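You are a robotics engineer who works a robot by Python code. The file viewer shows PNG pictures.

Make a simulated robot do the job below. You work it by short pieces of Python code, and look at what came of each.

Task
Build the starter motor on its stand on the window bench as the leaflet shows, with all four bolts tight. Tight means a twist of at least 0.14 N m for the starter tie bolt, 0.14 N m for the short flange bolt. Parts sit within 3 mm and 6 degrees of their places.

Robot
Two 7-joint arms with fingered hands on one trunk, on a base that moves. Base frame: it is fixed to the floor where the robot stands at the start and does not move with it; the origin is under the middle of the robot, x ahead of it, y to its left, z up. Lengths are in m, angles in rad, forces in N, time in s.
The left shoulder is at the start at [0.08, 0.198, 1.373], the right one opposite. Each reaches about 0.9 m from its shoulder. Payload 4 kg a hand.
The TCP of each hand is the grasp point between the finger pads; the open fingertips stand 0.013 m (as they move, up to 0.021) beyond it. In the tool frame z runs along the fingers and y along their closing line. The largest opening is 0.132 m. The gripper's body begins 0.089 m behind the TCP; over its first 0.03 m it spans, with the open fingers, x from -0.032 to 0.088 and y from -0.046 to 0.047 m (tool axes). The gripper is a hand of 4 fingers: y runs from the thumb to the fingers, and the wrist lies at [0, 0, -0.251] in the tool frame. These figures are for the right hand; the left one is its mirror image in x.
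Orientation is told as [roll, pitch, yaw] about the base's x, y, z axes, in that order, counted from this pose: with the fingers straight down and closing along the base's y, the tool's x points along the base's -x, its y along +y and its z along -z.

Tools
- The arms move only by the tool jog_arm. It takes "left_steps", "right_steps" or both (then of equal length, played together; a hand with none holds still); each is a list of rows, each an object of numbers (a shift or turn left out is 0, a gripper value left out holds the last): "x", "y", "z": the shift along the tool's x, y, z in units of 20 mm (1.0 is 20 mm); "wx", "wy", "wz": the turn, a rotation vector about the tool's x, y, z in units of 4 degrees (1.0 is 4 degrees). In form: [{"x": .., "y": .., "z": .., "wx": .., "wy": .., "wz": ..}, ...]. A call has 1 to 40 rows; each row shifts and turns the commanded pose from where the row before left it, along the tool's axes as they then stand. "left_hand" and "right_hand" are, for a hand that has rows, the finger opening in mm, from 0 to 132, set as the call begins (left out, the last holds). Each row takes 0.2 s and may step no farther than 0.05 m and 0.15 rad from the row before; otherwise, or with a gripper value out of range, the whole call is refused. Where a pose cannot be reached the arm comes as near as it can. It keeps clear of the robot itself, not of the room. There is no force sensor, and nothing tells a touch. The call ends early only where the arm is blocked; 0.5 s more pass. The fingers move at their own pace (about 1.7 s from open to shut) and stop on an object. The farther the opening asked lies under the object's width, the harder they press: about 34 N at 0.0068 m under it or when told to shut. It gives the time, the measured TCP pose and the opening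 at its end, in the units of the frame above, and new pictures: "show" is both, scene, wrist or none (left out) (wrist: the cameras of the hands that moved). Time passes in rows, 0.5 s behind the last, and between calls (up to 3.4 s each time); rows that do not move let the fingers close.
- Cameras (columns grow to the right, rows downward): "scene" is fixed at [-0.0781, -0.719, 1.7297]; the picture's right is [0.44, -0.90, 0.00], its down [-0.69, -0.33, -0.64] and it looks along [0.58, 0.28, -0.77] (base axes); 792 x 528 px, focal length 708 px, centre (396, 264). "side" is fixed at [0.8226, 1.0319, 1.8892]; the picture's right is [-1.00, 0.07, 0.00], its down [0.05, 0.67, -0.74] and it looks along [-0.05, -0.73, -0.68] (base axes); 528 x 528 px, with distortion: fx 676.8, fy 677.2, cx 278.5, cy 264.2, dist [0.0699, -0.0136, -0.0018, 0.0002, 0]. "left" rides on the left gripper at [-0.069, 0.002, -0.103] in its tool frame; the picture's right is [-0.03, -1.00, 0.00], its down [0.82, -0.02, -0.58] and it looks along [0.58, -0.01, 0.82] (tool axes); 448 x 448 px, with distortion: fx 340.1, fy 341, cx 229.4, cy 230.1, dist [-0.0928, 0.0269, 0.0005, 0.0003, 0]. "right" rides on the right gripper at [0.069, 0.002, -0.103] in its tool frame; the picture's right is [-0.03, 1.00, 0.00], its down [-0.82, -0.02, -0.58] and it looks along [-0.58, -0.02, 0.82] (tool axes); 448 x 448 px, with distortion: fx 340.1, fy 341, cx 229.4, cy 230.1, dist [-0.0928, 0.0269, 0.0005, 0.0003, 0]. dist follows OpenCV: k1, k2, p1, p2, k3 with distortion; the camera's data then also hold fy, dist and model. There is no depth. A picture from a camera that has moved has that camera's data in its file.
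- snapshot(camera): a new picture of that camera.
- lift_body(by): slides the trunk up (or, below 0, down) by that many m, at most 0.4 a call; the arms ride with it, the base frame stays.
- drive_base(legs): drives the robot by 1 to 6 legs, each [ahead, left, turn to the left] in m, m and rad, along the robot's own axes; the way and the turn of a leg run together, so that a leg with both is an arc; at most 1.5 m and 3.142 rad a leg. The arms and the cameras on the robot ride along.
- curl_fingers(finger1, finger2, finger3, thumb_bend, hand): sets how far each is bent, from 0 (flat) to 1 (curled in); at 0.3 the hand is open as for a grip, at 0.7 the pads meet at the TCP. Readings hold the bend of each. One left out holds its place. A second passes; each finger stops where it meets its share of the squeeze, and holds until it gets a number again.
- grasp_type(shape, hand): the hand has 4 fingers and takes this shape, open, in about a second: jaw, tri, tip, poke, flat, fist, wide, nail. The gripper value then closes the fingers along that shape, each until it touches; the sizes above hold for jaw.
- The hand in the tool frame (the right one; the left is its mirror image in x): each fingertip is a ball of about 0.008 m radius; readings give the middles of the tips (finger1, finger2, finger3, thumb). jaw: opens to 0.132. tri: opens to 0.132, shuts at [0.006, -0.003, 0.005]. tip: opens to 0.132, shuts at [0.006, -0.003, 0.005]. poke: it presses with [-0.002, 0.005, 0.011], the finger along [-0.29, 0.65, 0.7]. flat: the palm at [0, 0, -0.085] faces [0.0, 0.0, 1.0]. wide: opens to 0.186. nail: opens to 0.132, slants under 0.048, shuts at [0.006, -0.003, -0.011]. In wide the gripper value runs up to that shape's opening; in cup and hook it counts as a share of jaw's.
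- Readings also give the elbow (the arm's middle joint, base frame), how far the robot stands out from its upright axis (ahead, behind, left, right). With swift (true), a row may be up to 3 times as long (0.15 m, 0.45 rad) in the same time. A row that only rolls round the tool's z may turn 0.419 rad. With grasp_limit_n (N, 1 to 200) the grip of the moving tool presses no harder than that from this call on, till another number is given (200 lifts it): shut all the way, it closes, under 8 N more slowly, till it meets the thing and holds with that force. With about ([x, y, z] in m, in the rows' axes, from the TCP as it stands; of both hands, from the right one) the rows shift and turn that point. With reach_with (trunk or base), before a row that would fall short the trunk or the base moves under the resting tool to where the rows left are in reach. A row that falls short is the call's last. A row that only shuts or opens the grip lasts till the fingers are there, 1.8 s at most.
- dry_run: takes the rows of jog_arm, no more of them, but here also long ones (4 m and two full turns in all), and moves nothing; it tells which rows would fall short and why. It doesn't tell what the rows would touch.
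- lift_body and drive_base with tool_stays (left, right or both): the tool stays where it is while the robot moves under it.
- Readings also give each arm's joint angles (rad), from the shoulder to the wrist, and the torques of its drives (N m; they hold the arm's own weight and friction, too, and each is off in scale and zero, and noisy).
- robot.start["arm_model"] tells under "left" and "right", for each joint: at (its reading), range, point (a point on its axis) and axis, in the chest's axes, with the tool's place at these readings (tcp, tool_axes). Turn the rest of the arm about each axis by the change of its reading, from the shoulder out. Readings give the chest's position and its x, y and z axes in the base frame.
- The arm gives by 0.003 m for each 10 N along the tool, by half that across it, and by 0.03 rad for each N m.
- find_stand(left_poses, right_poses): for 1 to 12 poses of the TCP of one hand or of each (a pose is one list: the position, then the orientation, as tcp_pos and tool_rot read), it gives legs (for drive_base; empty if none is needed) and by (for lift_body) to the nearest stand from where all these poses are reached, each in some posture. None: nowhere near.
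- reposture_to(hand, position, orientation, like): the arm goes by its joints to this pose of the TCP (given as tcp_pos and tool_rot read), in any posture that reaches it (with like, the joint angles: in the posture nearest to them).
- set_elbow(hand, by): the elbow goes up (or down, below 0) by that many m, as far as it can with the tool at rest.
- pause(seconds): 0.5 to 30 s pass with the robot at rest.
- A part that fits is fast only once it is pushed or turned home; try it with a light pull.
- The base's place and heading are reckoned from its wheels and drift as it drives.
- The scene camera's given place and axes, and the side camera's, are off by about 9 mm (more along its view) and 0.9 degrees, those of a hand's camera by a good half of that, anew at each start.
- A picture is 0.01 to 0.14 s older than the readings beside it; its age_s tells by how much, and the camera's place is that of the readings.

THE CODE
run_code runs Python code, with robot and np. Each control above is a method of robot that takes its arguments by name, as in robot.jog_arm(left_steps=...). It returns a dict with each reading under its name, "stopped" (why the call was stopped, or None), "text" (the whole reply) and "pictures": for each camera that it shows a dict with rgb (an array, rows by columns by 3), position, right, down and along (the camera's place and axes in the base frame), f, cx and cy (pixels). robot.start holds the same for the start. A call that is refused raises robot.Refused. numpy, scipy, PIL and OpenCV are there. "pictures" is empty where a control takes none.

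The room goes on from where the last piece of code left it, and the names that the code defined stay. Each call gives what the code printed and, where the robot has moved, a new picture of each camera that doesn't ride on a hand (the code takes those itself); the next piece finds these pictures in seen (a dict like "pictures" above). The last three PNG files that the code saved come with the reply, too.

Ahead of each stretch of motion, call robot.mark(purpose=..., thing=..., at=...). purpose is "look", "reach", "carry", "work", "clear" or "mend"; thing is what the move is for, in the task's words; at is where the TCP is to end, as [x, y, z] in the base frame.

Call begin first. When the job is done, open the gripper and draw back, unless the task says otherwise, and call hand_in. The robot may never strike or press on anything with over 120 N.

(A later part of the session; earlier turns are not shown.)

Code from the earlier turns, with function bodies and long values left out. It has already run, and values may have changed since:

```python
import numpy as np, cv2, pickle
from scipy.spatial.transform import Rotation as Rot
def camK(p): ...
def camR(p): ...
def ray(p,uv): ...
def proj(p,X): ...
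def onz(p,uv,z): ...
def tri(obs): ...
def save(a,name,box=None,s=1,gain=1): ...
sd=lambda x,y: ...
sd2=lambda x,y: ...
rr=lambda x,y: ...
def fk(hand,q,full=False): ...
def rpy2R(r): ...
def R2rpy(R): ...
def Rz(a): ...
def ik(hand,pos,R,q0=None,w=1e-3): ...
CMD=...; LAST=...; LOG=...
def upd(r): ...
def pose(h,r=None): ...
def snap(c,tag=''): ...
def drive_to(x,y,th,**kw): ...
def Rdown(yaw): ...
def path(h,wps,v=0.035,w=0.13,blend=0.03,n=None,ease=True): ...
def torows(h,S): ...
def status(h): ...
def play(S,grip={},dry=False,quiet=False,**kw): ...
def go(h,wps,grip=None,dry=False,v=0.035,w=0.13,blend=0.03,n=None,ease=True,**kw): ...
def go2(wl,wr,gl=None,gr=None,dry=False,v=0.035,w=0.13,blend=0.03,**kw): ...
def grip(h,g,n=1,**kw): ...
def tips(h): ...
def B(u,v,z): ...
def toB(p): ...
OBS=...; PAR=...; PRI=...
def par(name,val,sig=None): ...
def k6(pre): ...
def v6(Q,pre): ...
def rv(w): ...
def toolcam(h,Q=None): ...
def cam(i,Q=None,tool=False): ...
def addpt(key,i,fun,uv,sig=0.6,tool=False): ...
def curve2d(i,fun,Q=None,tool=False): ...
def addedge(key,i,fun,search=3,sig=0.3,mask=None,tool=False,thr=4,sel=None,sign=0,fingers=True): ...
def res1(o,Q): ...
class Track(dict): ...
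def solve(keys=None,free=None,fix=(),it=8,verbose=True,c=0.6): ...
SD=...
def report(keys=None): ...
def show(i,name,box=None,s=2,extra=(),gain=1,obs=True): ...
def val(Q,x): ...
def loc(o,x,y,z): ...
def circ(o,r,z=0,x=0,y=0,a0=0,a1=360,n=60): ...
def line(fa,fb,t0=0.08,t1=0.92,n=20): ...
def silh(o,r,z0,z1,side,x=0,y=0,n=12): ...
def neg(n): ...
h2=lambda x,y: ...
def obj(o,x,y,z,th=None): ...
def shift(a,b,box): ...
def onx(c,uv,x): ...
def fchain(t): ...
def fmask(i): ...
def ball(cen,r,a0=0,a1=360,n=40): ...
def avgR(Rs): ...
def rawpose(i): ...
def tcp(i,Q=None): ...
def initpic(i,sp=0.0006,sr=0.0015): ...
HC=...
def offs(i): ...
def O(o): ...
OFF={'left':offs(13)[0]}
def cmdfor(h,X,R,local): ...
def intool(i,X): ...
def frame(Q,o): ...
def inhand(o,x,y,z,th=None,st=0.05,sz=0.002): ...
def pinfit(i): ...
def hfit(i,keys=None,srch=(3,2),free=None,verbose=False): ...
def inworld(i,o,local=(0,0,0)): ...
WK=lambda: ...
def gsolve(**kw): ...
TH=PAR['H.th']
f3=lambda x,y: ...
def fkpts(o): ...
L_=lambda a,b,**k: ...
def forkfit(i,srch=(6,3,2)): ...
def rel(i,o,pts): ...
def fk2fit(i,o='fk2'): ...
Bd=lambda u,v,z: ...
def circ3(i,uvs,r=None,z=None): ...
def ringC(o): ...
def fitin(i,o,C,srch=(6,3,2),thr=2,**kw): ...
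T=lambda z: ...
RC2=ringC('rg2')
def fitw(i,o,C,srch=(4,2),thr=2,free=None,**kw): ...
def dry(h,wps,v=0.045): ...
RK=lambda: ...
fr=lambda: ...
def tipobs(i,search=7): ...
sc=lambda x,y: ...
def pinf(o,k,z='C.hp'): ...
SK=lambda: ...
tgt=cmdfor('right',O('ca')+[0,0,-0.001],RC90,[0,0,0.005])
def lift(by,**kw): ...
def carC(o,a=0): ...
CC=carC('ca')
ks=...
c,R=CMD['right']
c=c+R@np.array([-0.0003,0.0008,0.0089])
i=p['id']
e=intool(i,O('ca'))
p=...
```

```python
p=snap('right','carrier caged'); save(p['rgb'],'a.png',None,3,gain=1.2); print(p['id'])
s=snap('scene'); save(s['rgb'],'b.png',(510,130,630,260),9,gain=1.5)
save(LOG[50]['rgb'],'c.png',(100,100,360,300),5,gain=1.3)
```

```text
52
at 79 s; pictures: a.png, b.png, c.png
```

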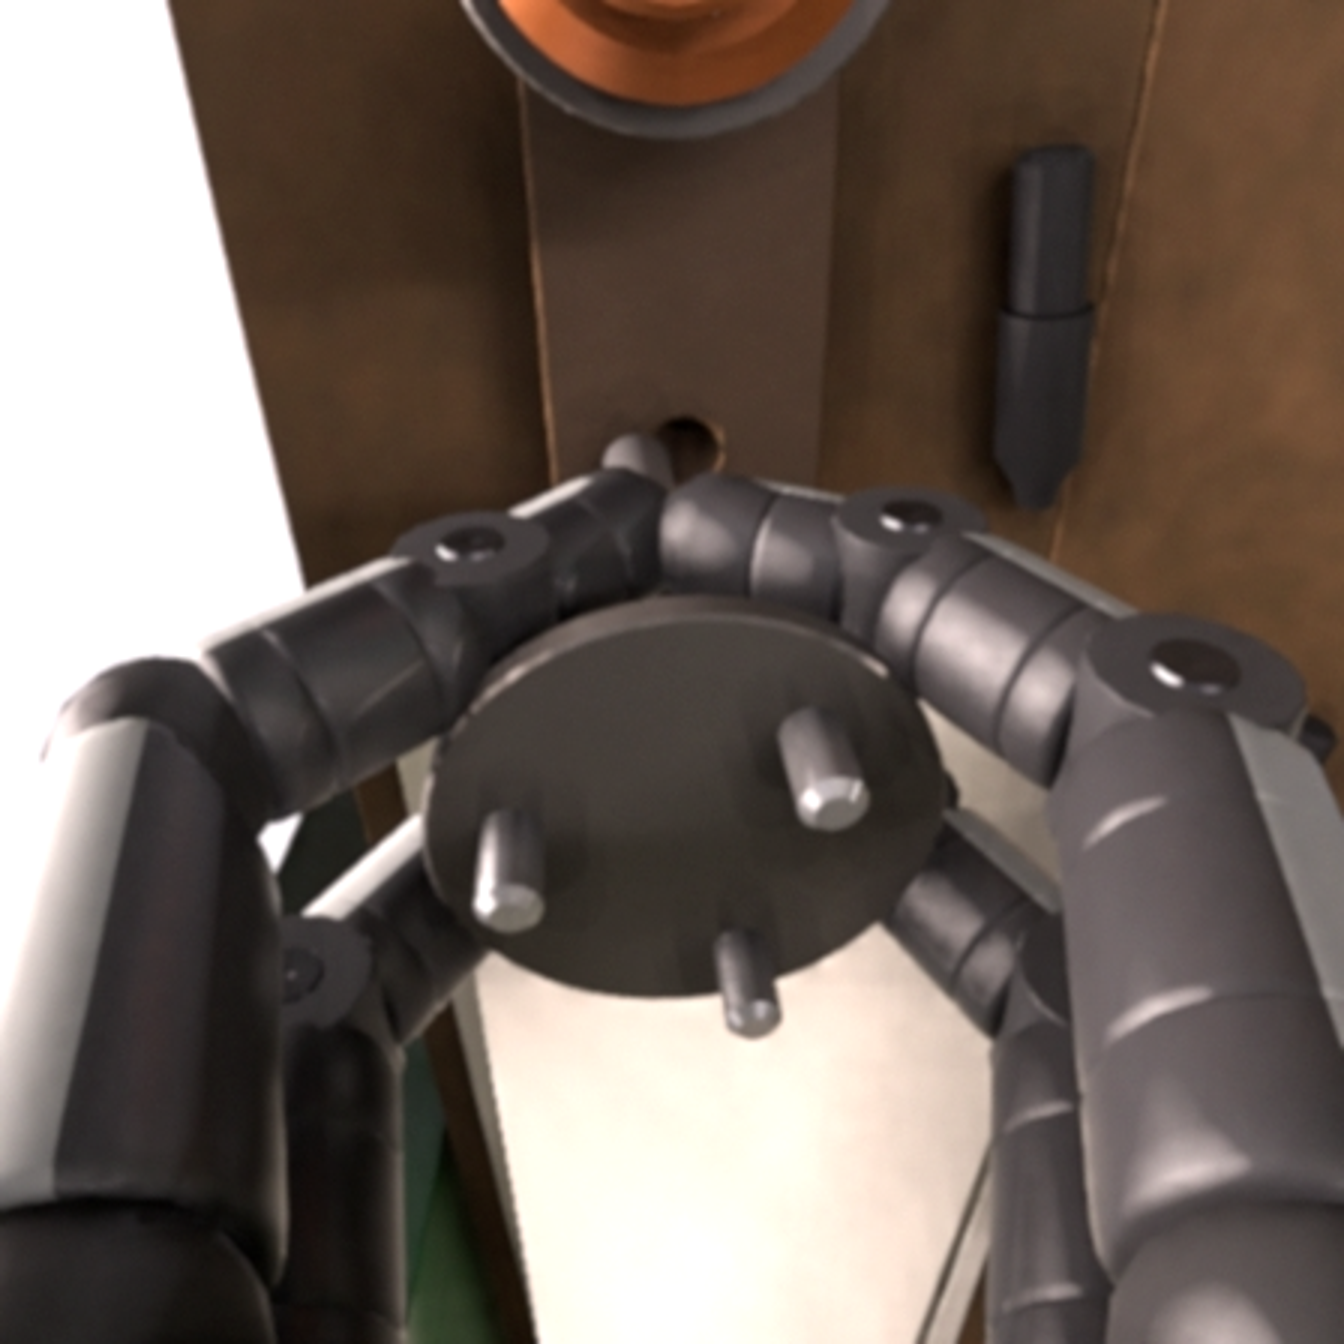

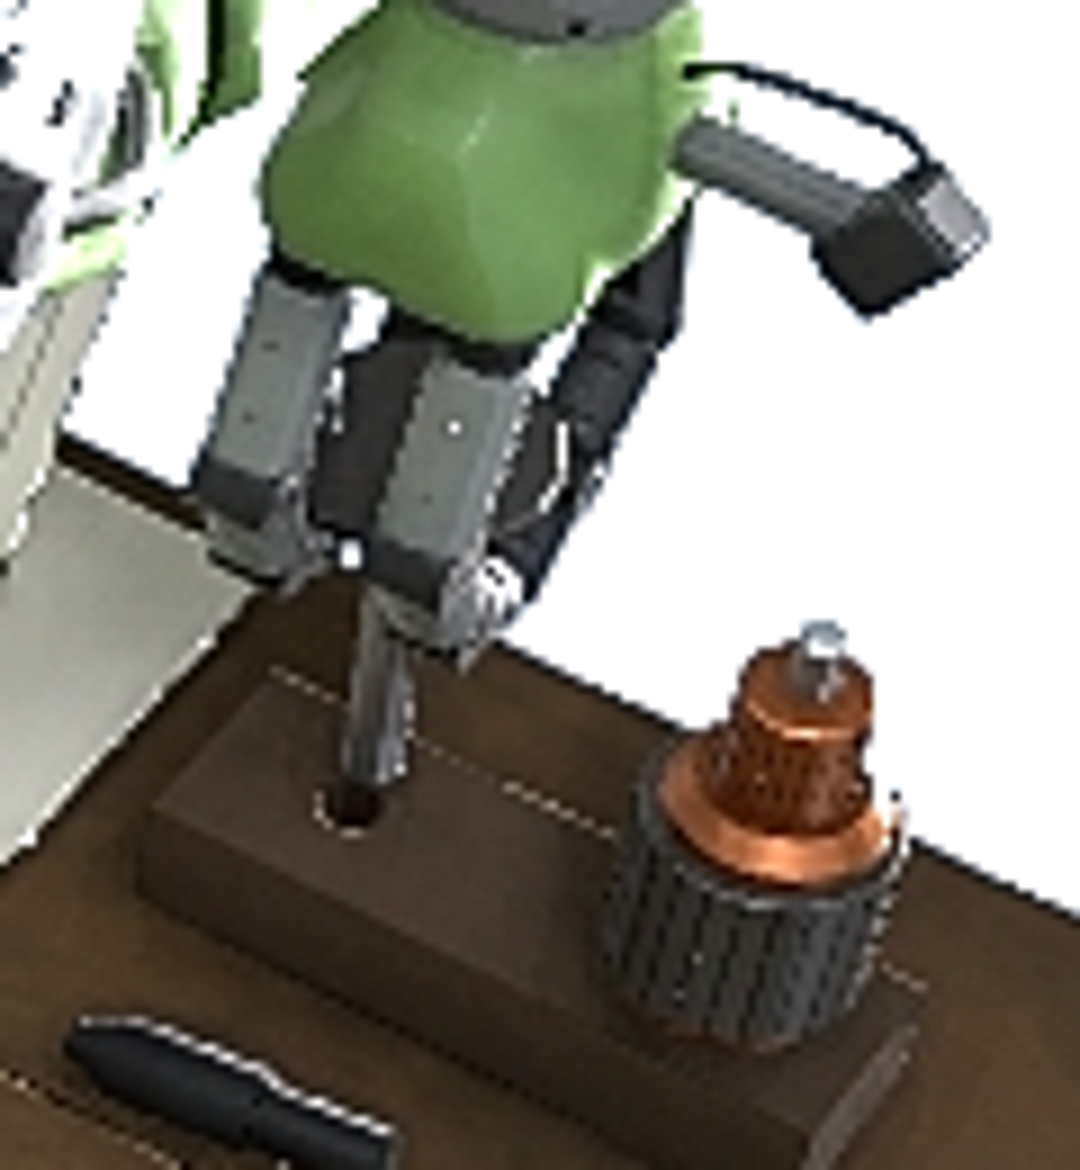

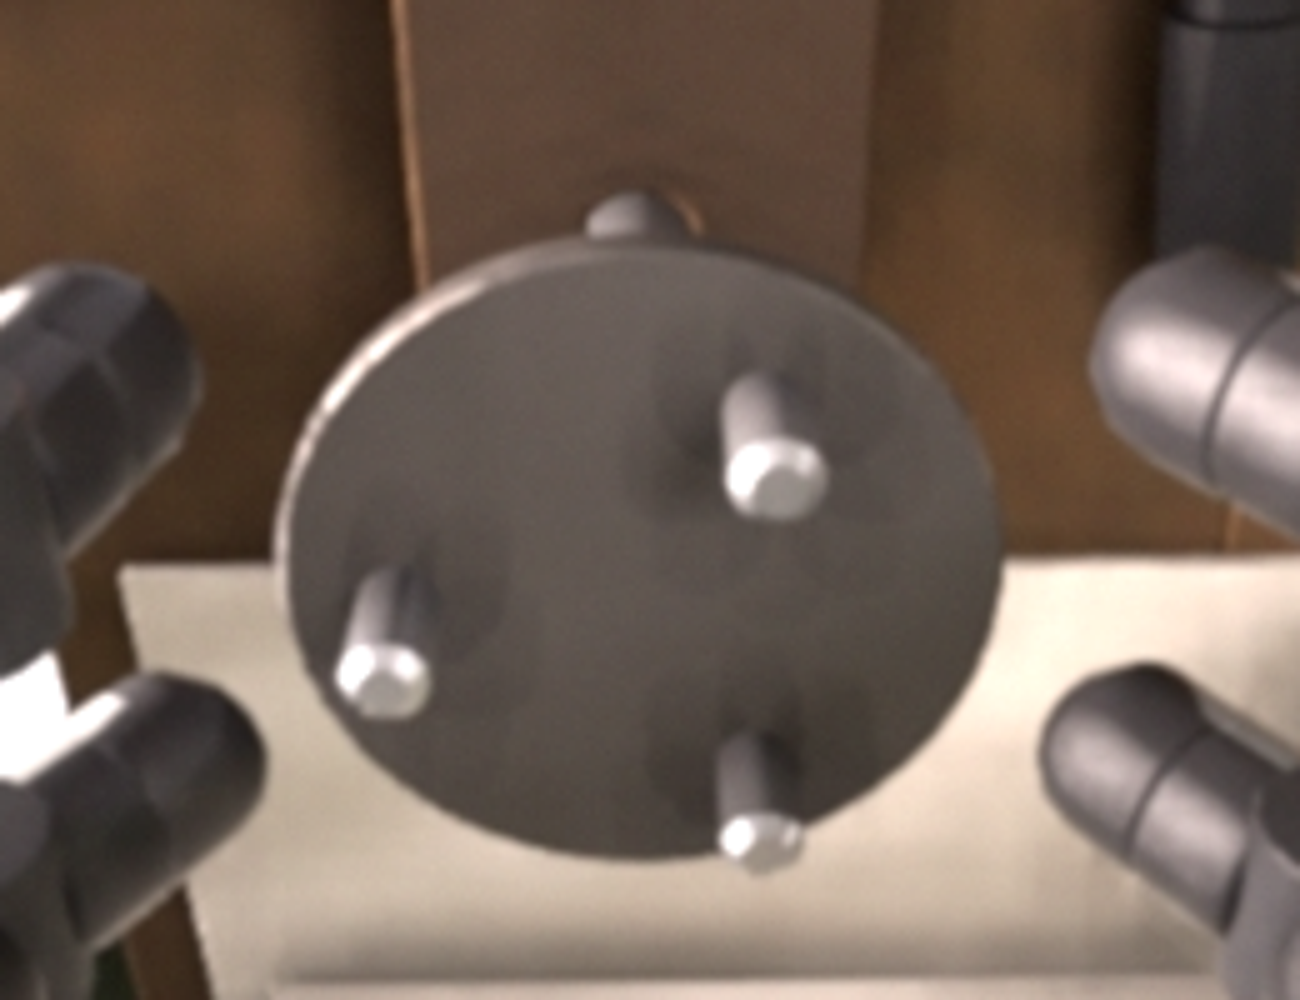

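```python
for k in [k for k in OBS if k[1]==51]: OBS.pop(k)
i=52; initpic(i)
inhand('hc',0,0,-0.025,-np.pi/2,st=0.3,sz=0.02)
for k,uv in enumerate([(511,909),(753,1020),(833,803)]): addpt('hcp%d'%k,i,pinf('hc',k,0.012),f3(*uv),sig=1,tool=True)
for k,uv in enumerate([(516,832),(740,942),(808,731)]): addpt('hcb%d'%k,i,pinf('hc',k,0.0007),f3(*uv),sig=2,tool=True)
solve([k for k in OBS if k[1]==i],free=['hc'])
par('C.t',0.003)
CH=carC('hc'); CH['Rt2']=circ('hc',0.0277,0.0003,a0=200,a1=340,n=30)
for s in (5,3,2):
    for k,f in CH.items(): addedge('hc'+k,i,f,search=s,thr=2,tool=True,fingers=False)
    solve([k for k in OBS if k[1]==i and k[0][:3] not in('hcb',)],free=['hc','C.t'],verbose=s==2)
report([k for k in OBS if k[1]==i])
par('C.L',0.094); par('C.rs',0.006)
tipc=circ('hc','C.rs',neg('C.L'),n=24)
show(i,'a.png',(120,120,340,360),5.5,gain=1.5,extra=[(tipc,True),(silh('hc','C.rs',-0.05,neg('C.L'),1),True),(silh('hc','C.rs',-0.05,neg('C.L'),-1),True)])
def w_(i,f): 
    def g(Q):
        tp,tR=tcp(i,Q); return tp+f(Q)@tR.T
    return g
show(53,'b.png',(530,190,580,240),20,gain=1.7,extra=[w_(52,tipc)(PAR),w_(52,line(loc('hc',0,0,0),loc('hc',0,0,neg('C.L')),0,1))(PAR)])
```

```text
hc.th=-1772.01(13.03) hc.tx=111.96(18.79) hc.ty=11.77(16.53) hc.x=-4.78(0.84) hc.y=-0.25(0.23) hc.z=-25.19(0.73)
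C.t=3.59(0.09) hc.th=-1765.96(1.73) hc.tx=98.70(1.74) hc.ty=37.38(1.55) hc.x=-3.80(0.07) hc.y=-0.10(0.02) hc.z=-26.68(0.07)
hcp0@52:0.22/12 hcp1@52:0.83/11 hcp2@52:0.16/12 hcb0@52:1.07/2 hcb1@52:0.50/2 hcb2@52:1.05/2 hcRt@52:0.44/35 hcRb@52:0.42/21 hcRt2@52:0.71/19
at 79 s; pictures: a.png, b.png
```

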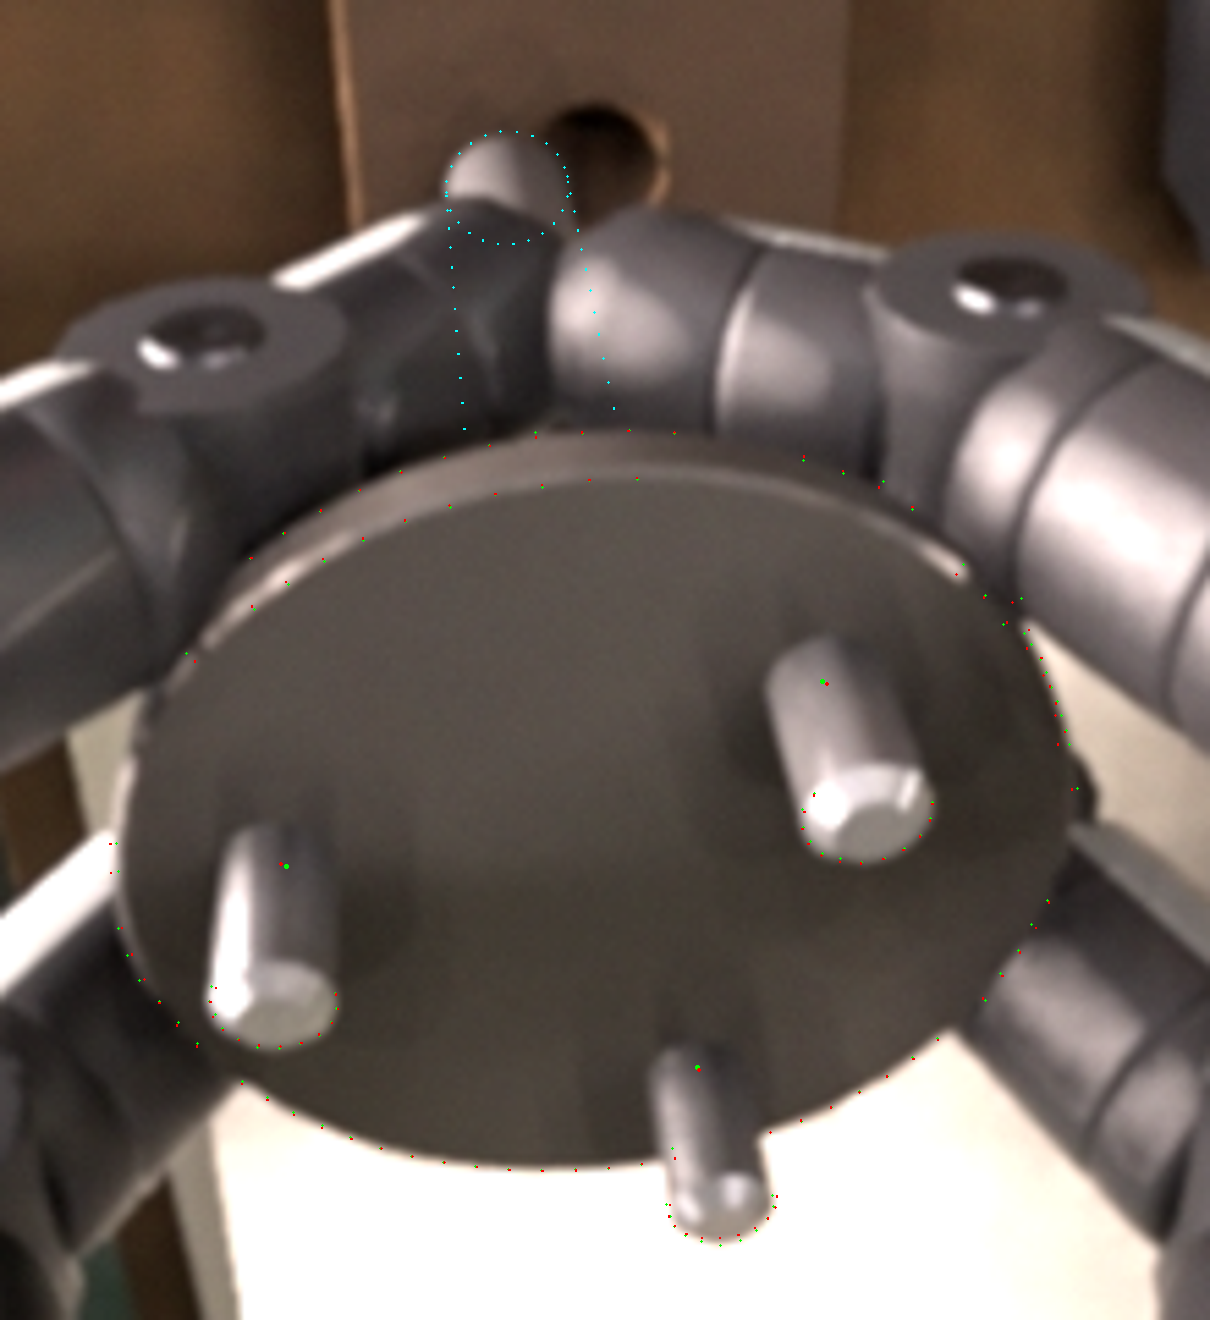

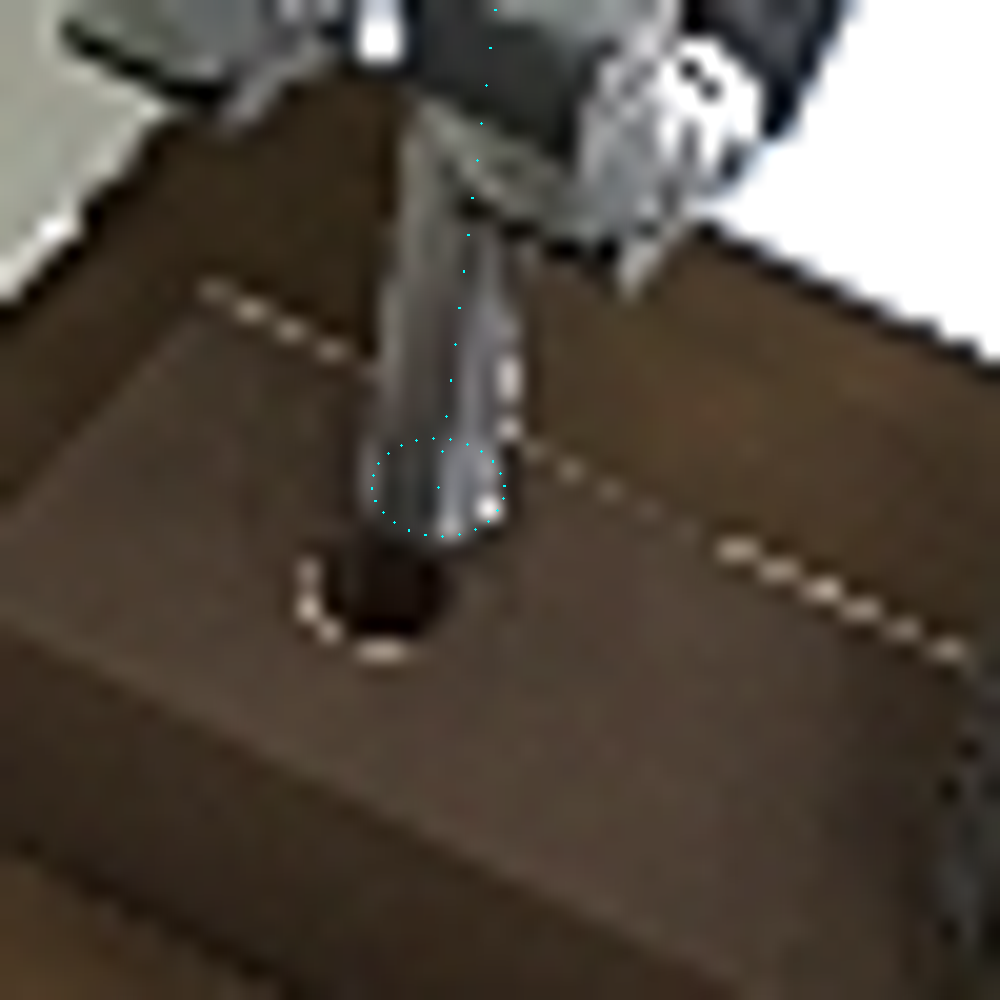

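```python
addedge('hctip',52,circ('hc','C.rs',neg('C.L'),a0=200,a1=340,n=12),search=2,tool=True,fingers=False)
solve([k for k in OBS if k[1]==52 and k[0][:3]!='hcb'],free=['hc'])
robot.mark(purpose='carry',thing='planet carrier shaft (step 5)',at=list(B(0,0,0.91)))
lift(0.05)
def placeR(o,th):
    p,Rp=frame(PAR,o); return Rz(th)@Rp.T
def placeP(h,o,R,X,local=(0,0,0)):
    p,Rp=frame(PAR,o); return np.array(X)-R@(p+Rp@np.array(local))-OFF[h]
R=placeR('hc',TH); print(R2rpy(R))
OFF['right']=np.array([0.0015,0.0013,0.0025])
ZR=PAR['rg2.z']; RGc=O('rg2')
T=lambda z: placeP('right','hc',R,[RGc[0],RGc[1],ZR+z],(0,0,-0.094))
c=CMD['right'][0]
wp=[(B(0.25,-0.12,0.94),None),(B(0.1,-0.10,0.975),R),(T(0.016),R),(T(0.002),R)]
dry('right',wp)
go('right',wp,v=0.022,blend=0.03); tips('right')
p=snap('right','carrier hover'); i=p['id']; initpic(i)
show(i,'a.png',None,3,extra=[(f,True) for f in CH.values()]+[(tipc,True)]+list(RC2.values())+list(HC.values()))
```

```text
hc.th=-1767.35(1.57) hc.tx=99.49(0.73) hc.ty=33.31(0.65) hc.x=-3.93(0.05) hc.y=-0.10(0.02) hc.z=-26.57(0.05)
chest [0.24, -0.2409, 1.3733] [-0.784, 0.056]
left pos [ 0.7273 -0.0183  0.8666] rpy [-0.001 -0.001 -0.203] | meas-cmd mm [-0.3  1.   1.6] mrad [-1.2 -0.8  0. ] w 0.0597 t 80.0
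right pos [ 0.8618 -0.5756  0.9071] rpy [ 0.003 -0.001  1.365] | meas-cmd mm [0.9 1.  0.4] mrad [ 1.6  2.7 -2.8] w 0.0083 t 80.0
[ 0.0995 -0.0333  1.5627]
9 every row is in reach
right pos [ 0.5977 -0.4131  0.9596] rpy [ 0.098 -0.032  1.559] | meas-cmd mm [1.7 2.6 1.5] mrad [-1.3 -1.5 -3.7] w 0.0045 t 85.7
tips [[17.6, 4.4, 1.8], [-18.6, 5.8, 3.9], [-17.6, -3.7, 2.2], [18.8, -6.2, 3.1]] [0.73, 0.71, 0.72, 0.69] jaw
at 86 s; pictures: scene, side, a.png
```

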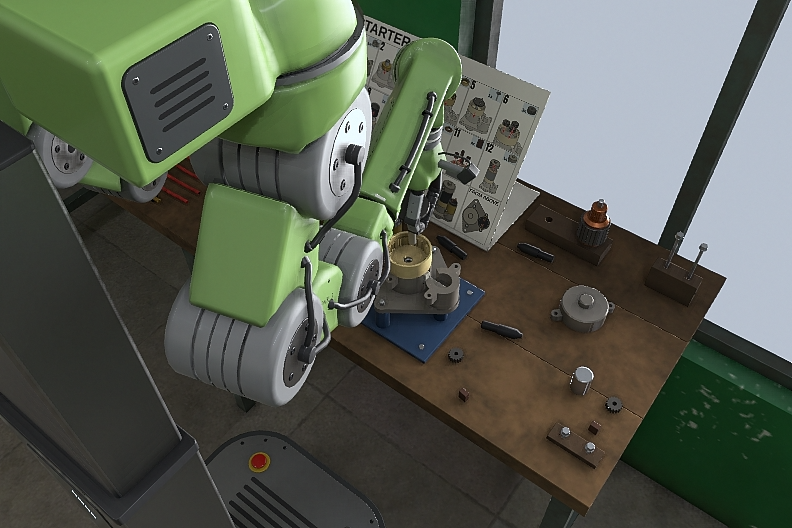

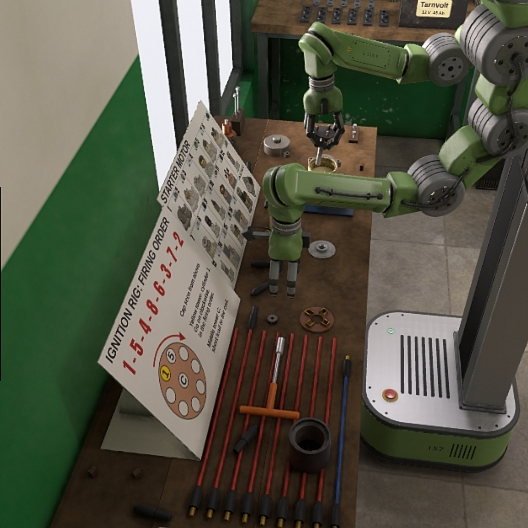

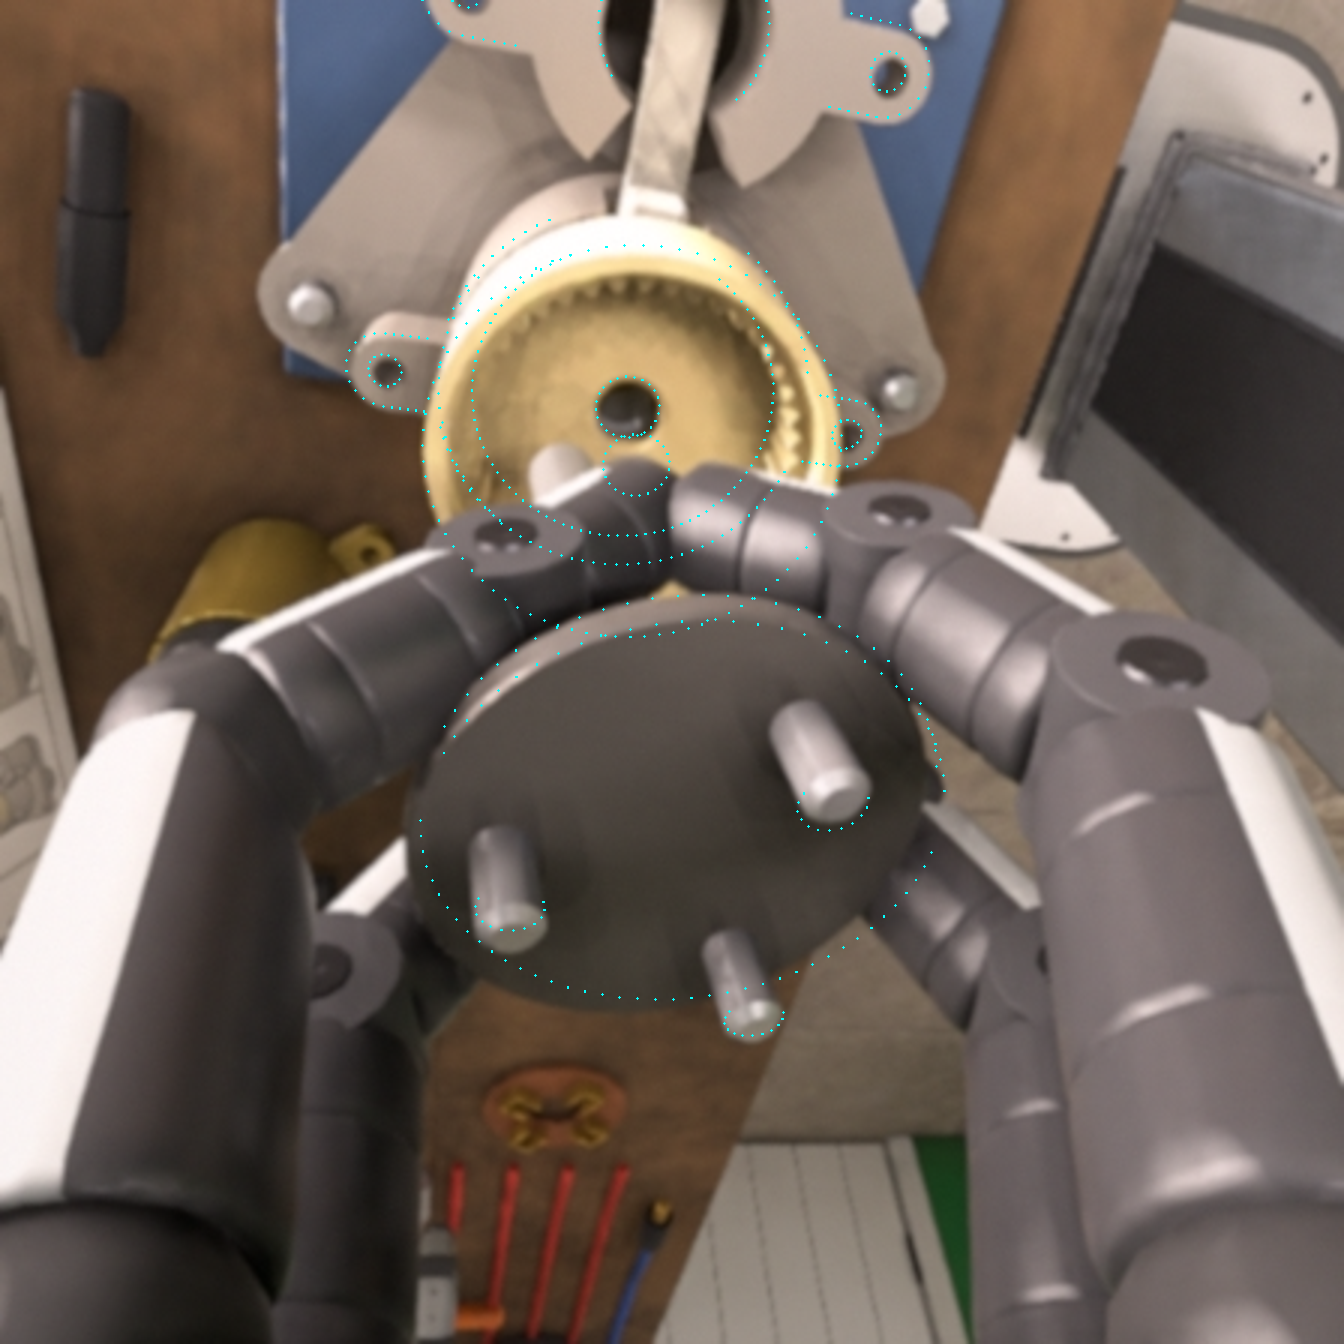

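```python
print(i); p2=snap('right','carrier hover2'); j=p2['id']; print(np.abs(cv2.GaussianBlur(p2['rgb'].astype(float)-LOG[i]['rgb'],(0,0),2)).max())
def carfit(i,pts=None,tip=True,srch=(5,3,2)):
    if pts:
        for k,uv in enumerate(pts): addpt('hcq%d'%k,i,pinf('hc',k,0.012),f3(*uv),sig=1,tool=True) if k<3 else addpt('hcq3',i,loc('hc',0,0,-0.094),f3(*uv),sig=2,tool=True)
        solve([k for k in OBS if k[1]==i and k[0][:3]=='hcq'],free=['hc'],verbose=False)
        for k in range(4): OBS.pop(('hcq%d'%k,i),None)
    for s in srch:
        for k,f in CH.items(): addedge('hc'+k,i,f,search=s,thr=2,tool=True,fingers=False)
        if tip: addedge('hctip',i,circ('hc','C.rs',neg('C.L'),a0=205,a1=335,n=12),search=s,tool=True,fingers=False)
        ks=[k for k in OBS if k[1]==i and k[0][:2]=='hc']; solve(ks,free=['hc'],verbose=s==srch[-1])
    report(ks)
PRI['hc.z']=(-0.026,0.02)
carfit(j,[(513,927),(752,1020),(836,793),(560,474)])
def asmfit(i,keys,srch=(4,2.5,2),ring=('gR','gh'),free=None):
    initpic(i)
    for s in srch:
        for k in keys: addedge(k,i,HC[k],search=s)
        for k in ring: addedge('rg2'+k,i,RC2[k],search=s,sel=(lambda uv: uv[:,1]<165) if k=='gR' and RSEL else None)
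        ks=[k for k in OBS if k[1]==i and not OBS[k]['tool']]; solve(ks,free=free or ['p%d'%i],verbose=False)
    report(ks); print('pic corr',v6(PAR,'p%d'%i)*1000,'off',offs(i)[0]*1000,offs(i)[1]*1000)
RSEL=True
asmfit(j,['hF','eF','eN','sN','esN','lsN1','lsN-1','r4','lsF1','lF1'])
print(rel(j,'hc',[(0,0,0),(0,0,-0.094)]))
show(j,'a.png',(80,0,340,360),4)
```

```text
54
30.530174394624158
hc.th=-1786.70(1.72) hc.tx=229.31(0.77) hc.ty=23.28(0.60) hc.x=-3.21(0.04) hc.y=-1.17(0.02) hc.z=-28.04(0.05)
hcRt@55:0.46/32 hcRb@55:0.40/23 hcp0@55:0.46/12 hcp1@55:0.85/11 hcp2@55:0.32/11 hcRt2@55:0.64/25 hctip@55:0.11/12
hF@55:0.38/13 eF@55:0.27/12 eN@55:0.29/11 sN@55:0.24/14 esN@55:0.10/11 lsN1@55:0.14/6 lsN-1@55:0.39/6 r4@55:0.29/9 lsF1@55:0.10/6 lF1@55:0.08/5 rg2gR@55:1.61/36 rg2gh@55:0.54/23
pic corr [ 0.4784 -1.3958  0.5428  2.6237 -1.1308  0.3283] off [ 1.8206 -0.1239  2.3594] [ 2.375  -2.6263 -2.6704]
[[  1.16  -1.7  126.1 ]
 [ 13.12   1.8   32.93]]
at 86 s; pictures: a.png
```

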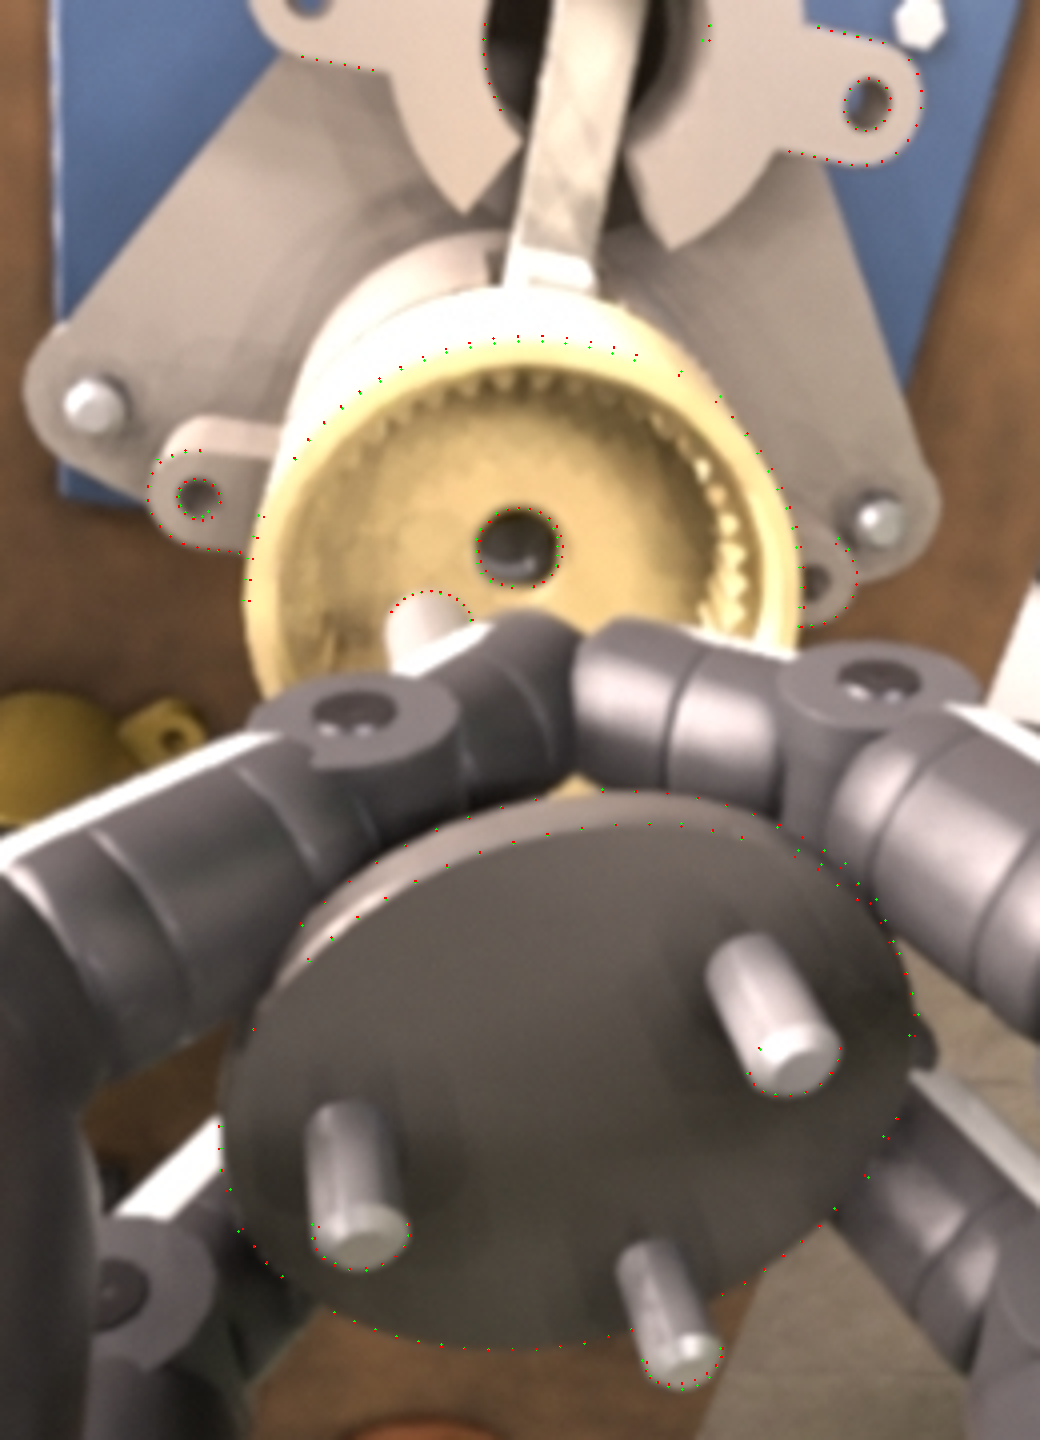

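```python
def alignR(i,o,th):
    tp,tR=tcp(i); p,Rp=frame(PAR,o); h=LOG[i]['cam']
    Rw=tR@Rp; dR=Rz(th)@Rw.T; return dR
def alignmove(i,o,th,X,local,frac=1.0):
    """cmd pose that puts the local point of held o at X, upright with heading th"""
    h=LOG[i]['cam']; tp,tR=tcp(i); p,Rp=frame(PAR,o); cp,cR=LOG[i]['cmd']
    if th is None:
        a=(tR@Rp)[:,2]; ax=np.cross(a,[0,0,1]); dR=rv(ax/max(np.linalg.norm(ax),1e-9)*np.arccos(np.clip(a[2],-1,1))*frac)
    else: dR=rv(Rot.from_matrix(alignR(i,o,th)).as_rotvec()*frac)
    ntp=np.array(X)-dR@tR@(p+Rp@np.array(local))
    return cp+ntp-tp, dR@cR
X=np.array([RGc[0],RGc[1],ZR-0.006])
c,R=alignmove(j,'hc',TH,X,(0,0,-0.094))
go('right',[(c,R)],grip=10,v=0.008,w=0.03); tips('right')
p=snap('right','carrier hover3'); i=p['id']; initpic(i)
show(i,'a.png',(80,0,340,360),4,extra=[(f,True) for f in CH.values()]+[(tipc,True)]+list(RC2.values()))
```

```text
right pos [ 0.5923 -0.4123  0.9506] rpy [ 0.233 -0.021  1.583] | meas-cmd mm [1.4 1.6 0.9] mrad [-0.1  1.  -0.9] w 0.0102 t 87.4
tips [[18.1, 5.3, 2.3], [-17.7, 8.8, 3.0], [-17.8, -7.5, 3.1], [19.3, -8.5, 3.3]] [0.72, 0.7, 0.71, 0.67] jaw
at 87 s; pictures: scene, side, a.png
```

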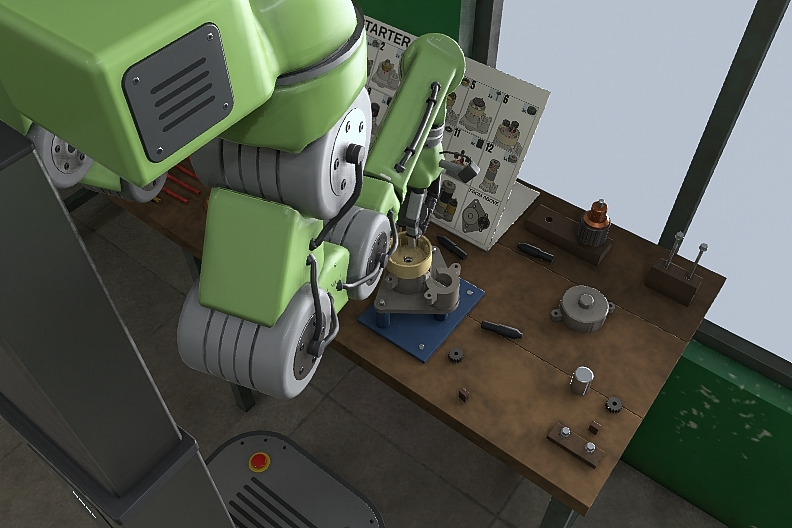

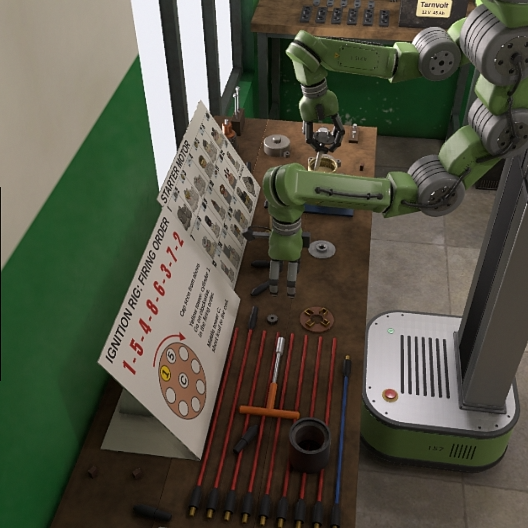

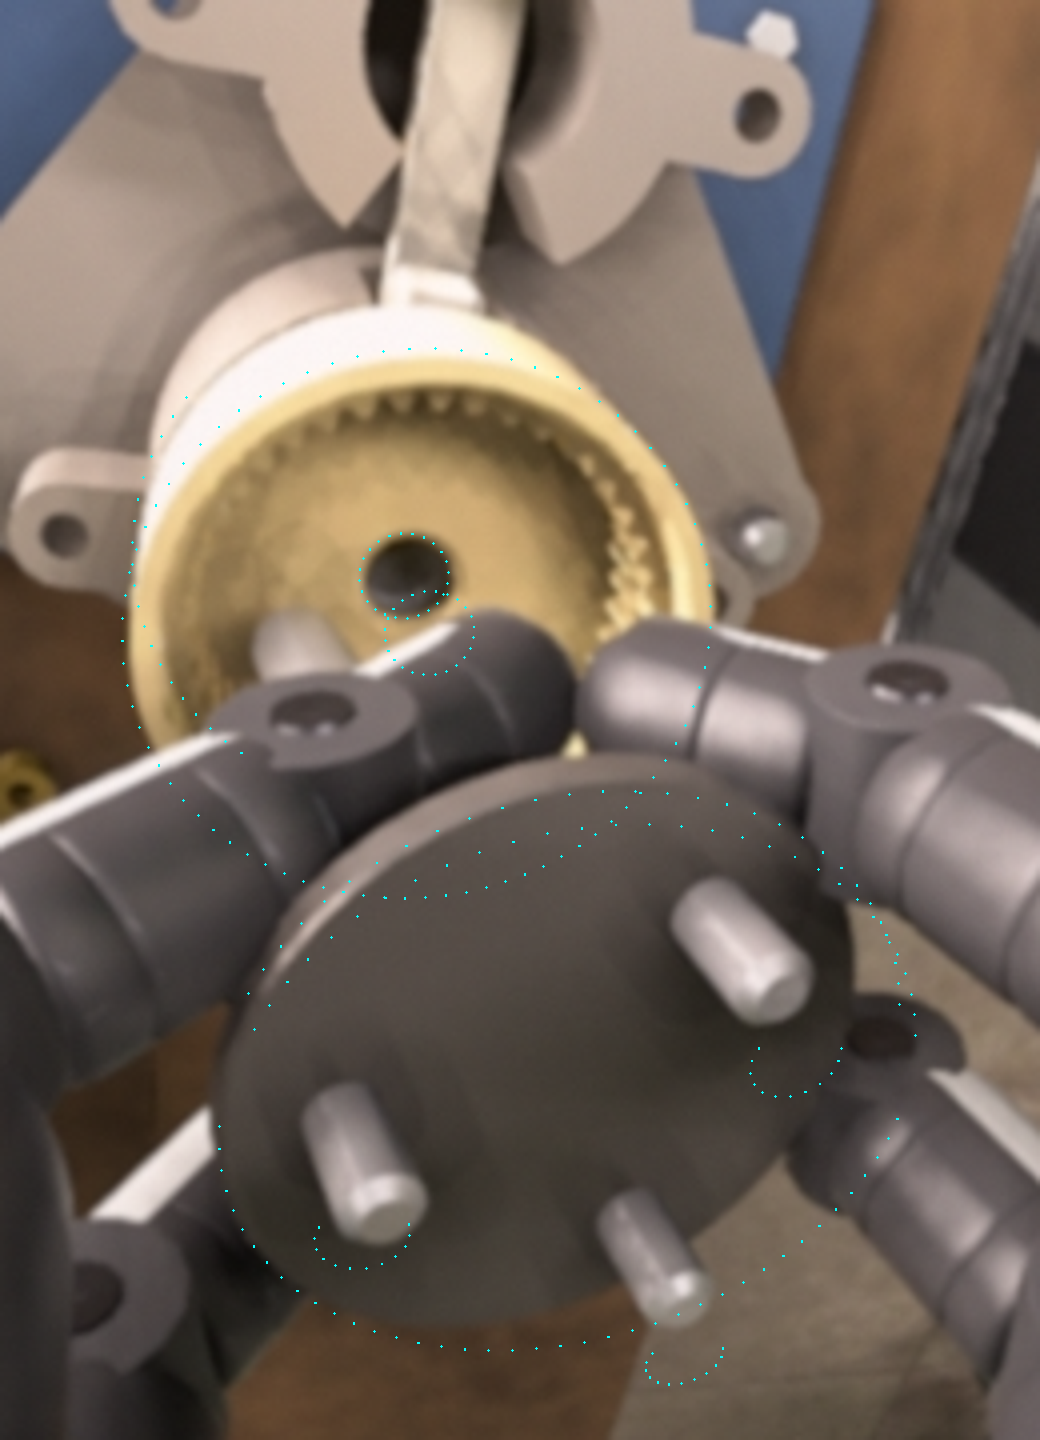

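```python
p2=snap('right','carrier hover4'); j=p2['id']; initpic(j); print(np.abs(cv2.GaussianBlur(p2['rgb'].astype(float)-LOG[i]['rgb'],(0,0),2)).max())
g=lambda x,y:((80+x/4)*3,(y/4)*3)
carfit(j,[g(388,1210),g(678,1297),g(775,986),g(297,652)])
RSEL=True
asmfit(j,['hF','eF','sN','esN','lsN1','lsN-1','r4','lsF1','lF1'])
print(rel(j,'hc',[(0,0,0),(0,0,-0.094)]))
show(j,'a.png',(60,0,360,400),3.5)
s=snap('scene'); save(s['rgb'],'b.png',(370,160,480,310),8,gain=1.4); s=snap('side'); save(s['rgb'],'c.png',(285,90,365,200),10,gain=1.2)
```

```text
10.723488245318565
hc.th=-1788.51(2.07) hc.tx=419.13(0.85) hc.ty=-1.55(0.80) hc.x=-3.57(0.05) hc.y=-2.99(0.02) hc.z=-22.90(0.06)
hcRt@57:0.91/36 hcRb@57:0.53/19 hcp0@57:0.70/11 hcp1@57:1.27/9 hcp2@57:0.30/11 hcRt2@57:0.42/25 hctip@57:0.73/12
hF@57:0.41/14 eF@57:0.27/12 sN@57:0.34/14 esN@57:0.06/12 lsN1@57:0.04/6 lsN-1@57:0.42/5 r4@57:0.32/8 lsF1@57:0.07/6 lF1@57:0.15/5 rg2gR@57:1.28/33 rg2gh@57:0.72/16
pic corr [ 1.0404 -0.9968  0.7933  2.4354 -1.8853 -0.0788] off [ 2.1082 -0.5585  1.9642] [ 2.2495 -1.197   0.4466]
[[  0.15   0.5  111.09]
 [ 16.85   6.52  18.78]]
at 87 s; pictures: a.png, b.png, c.png
```

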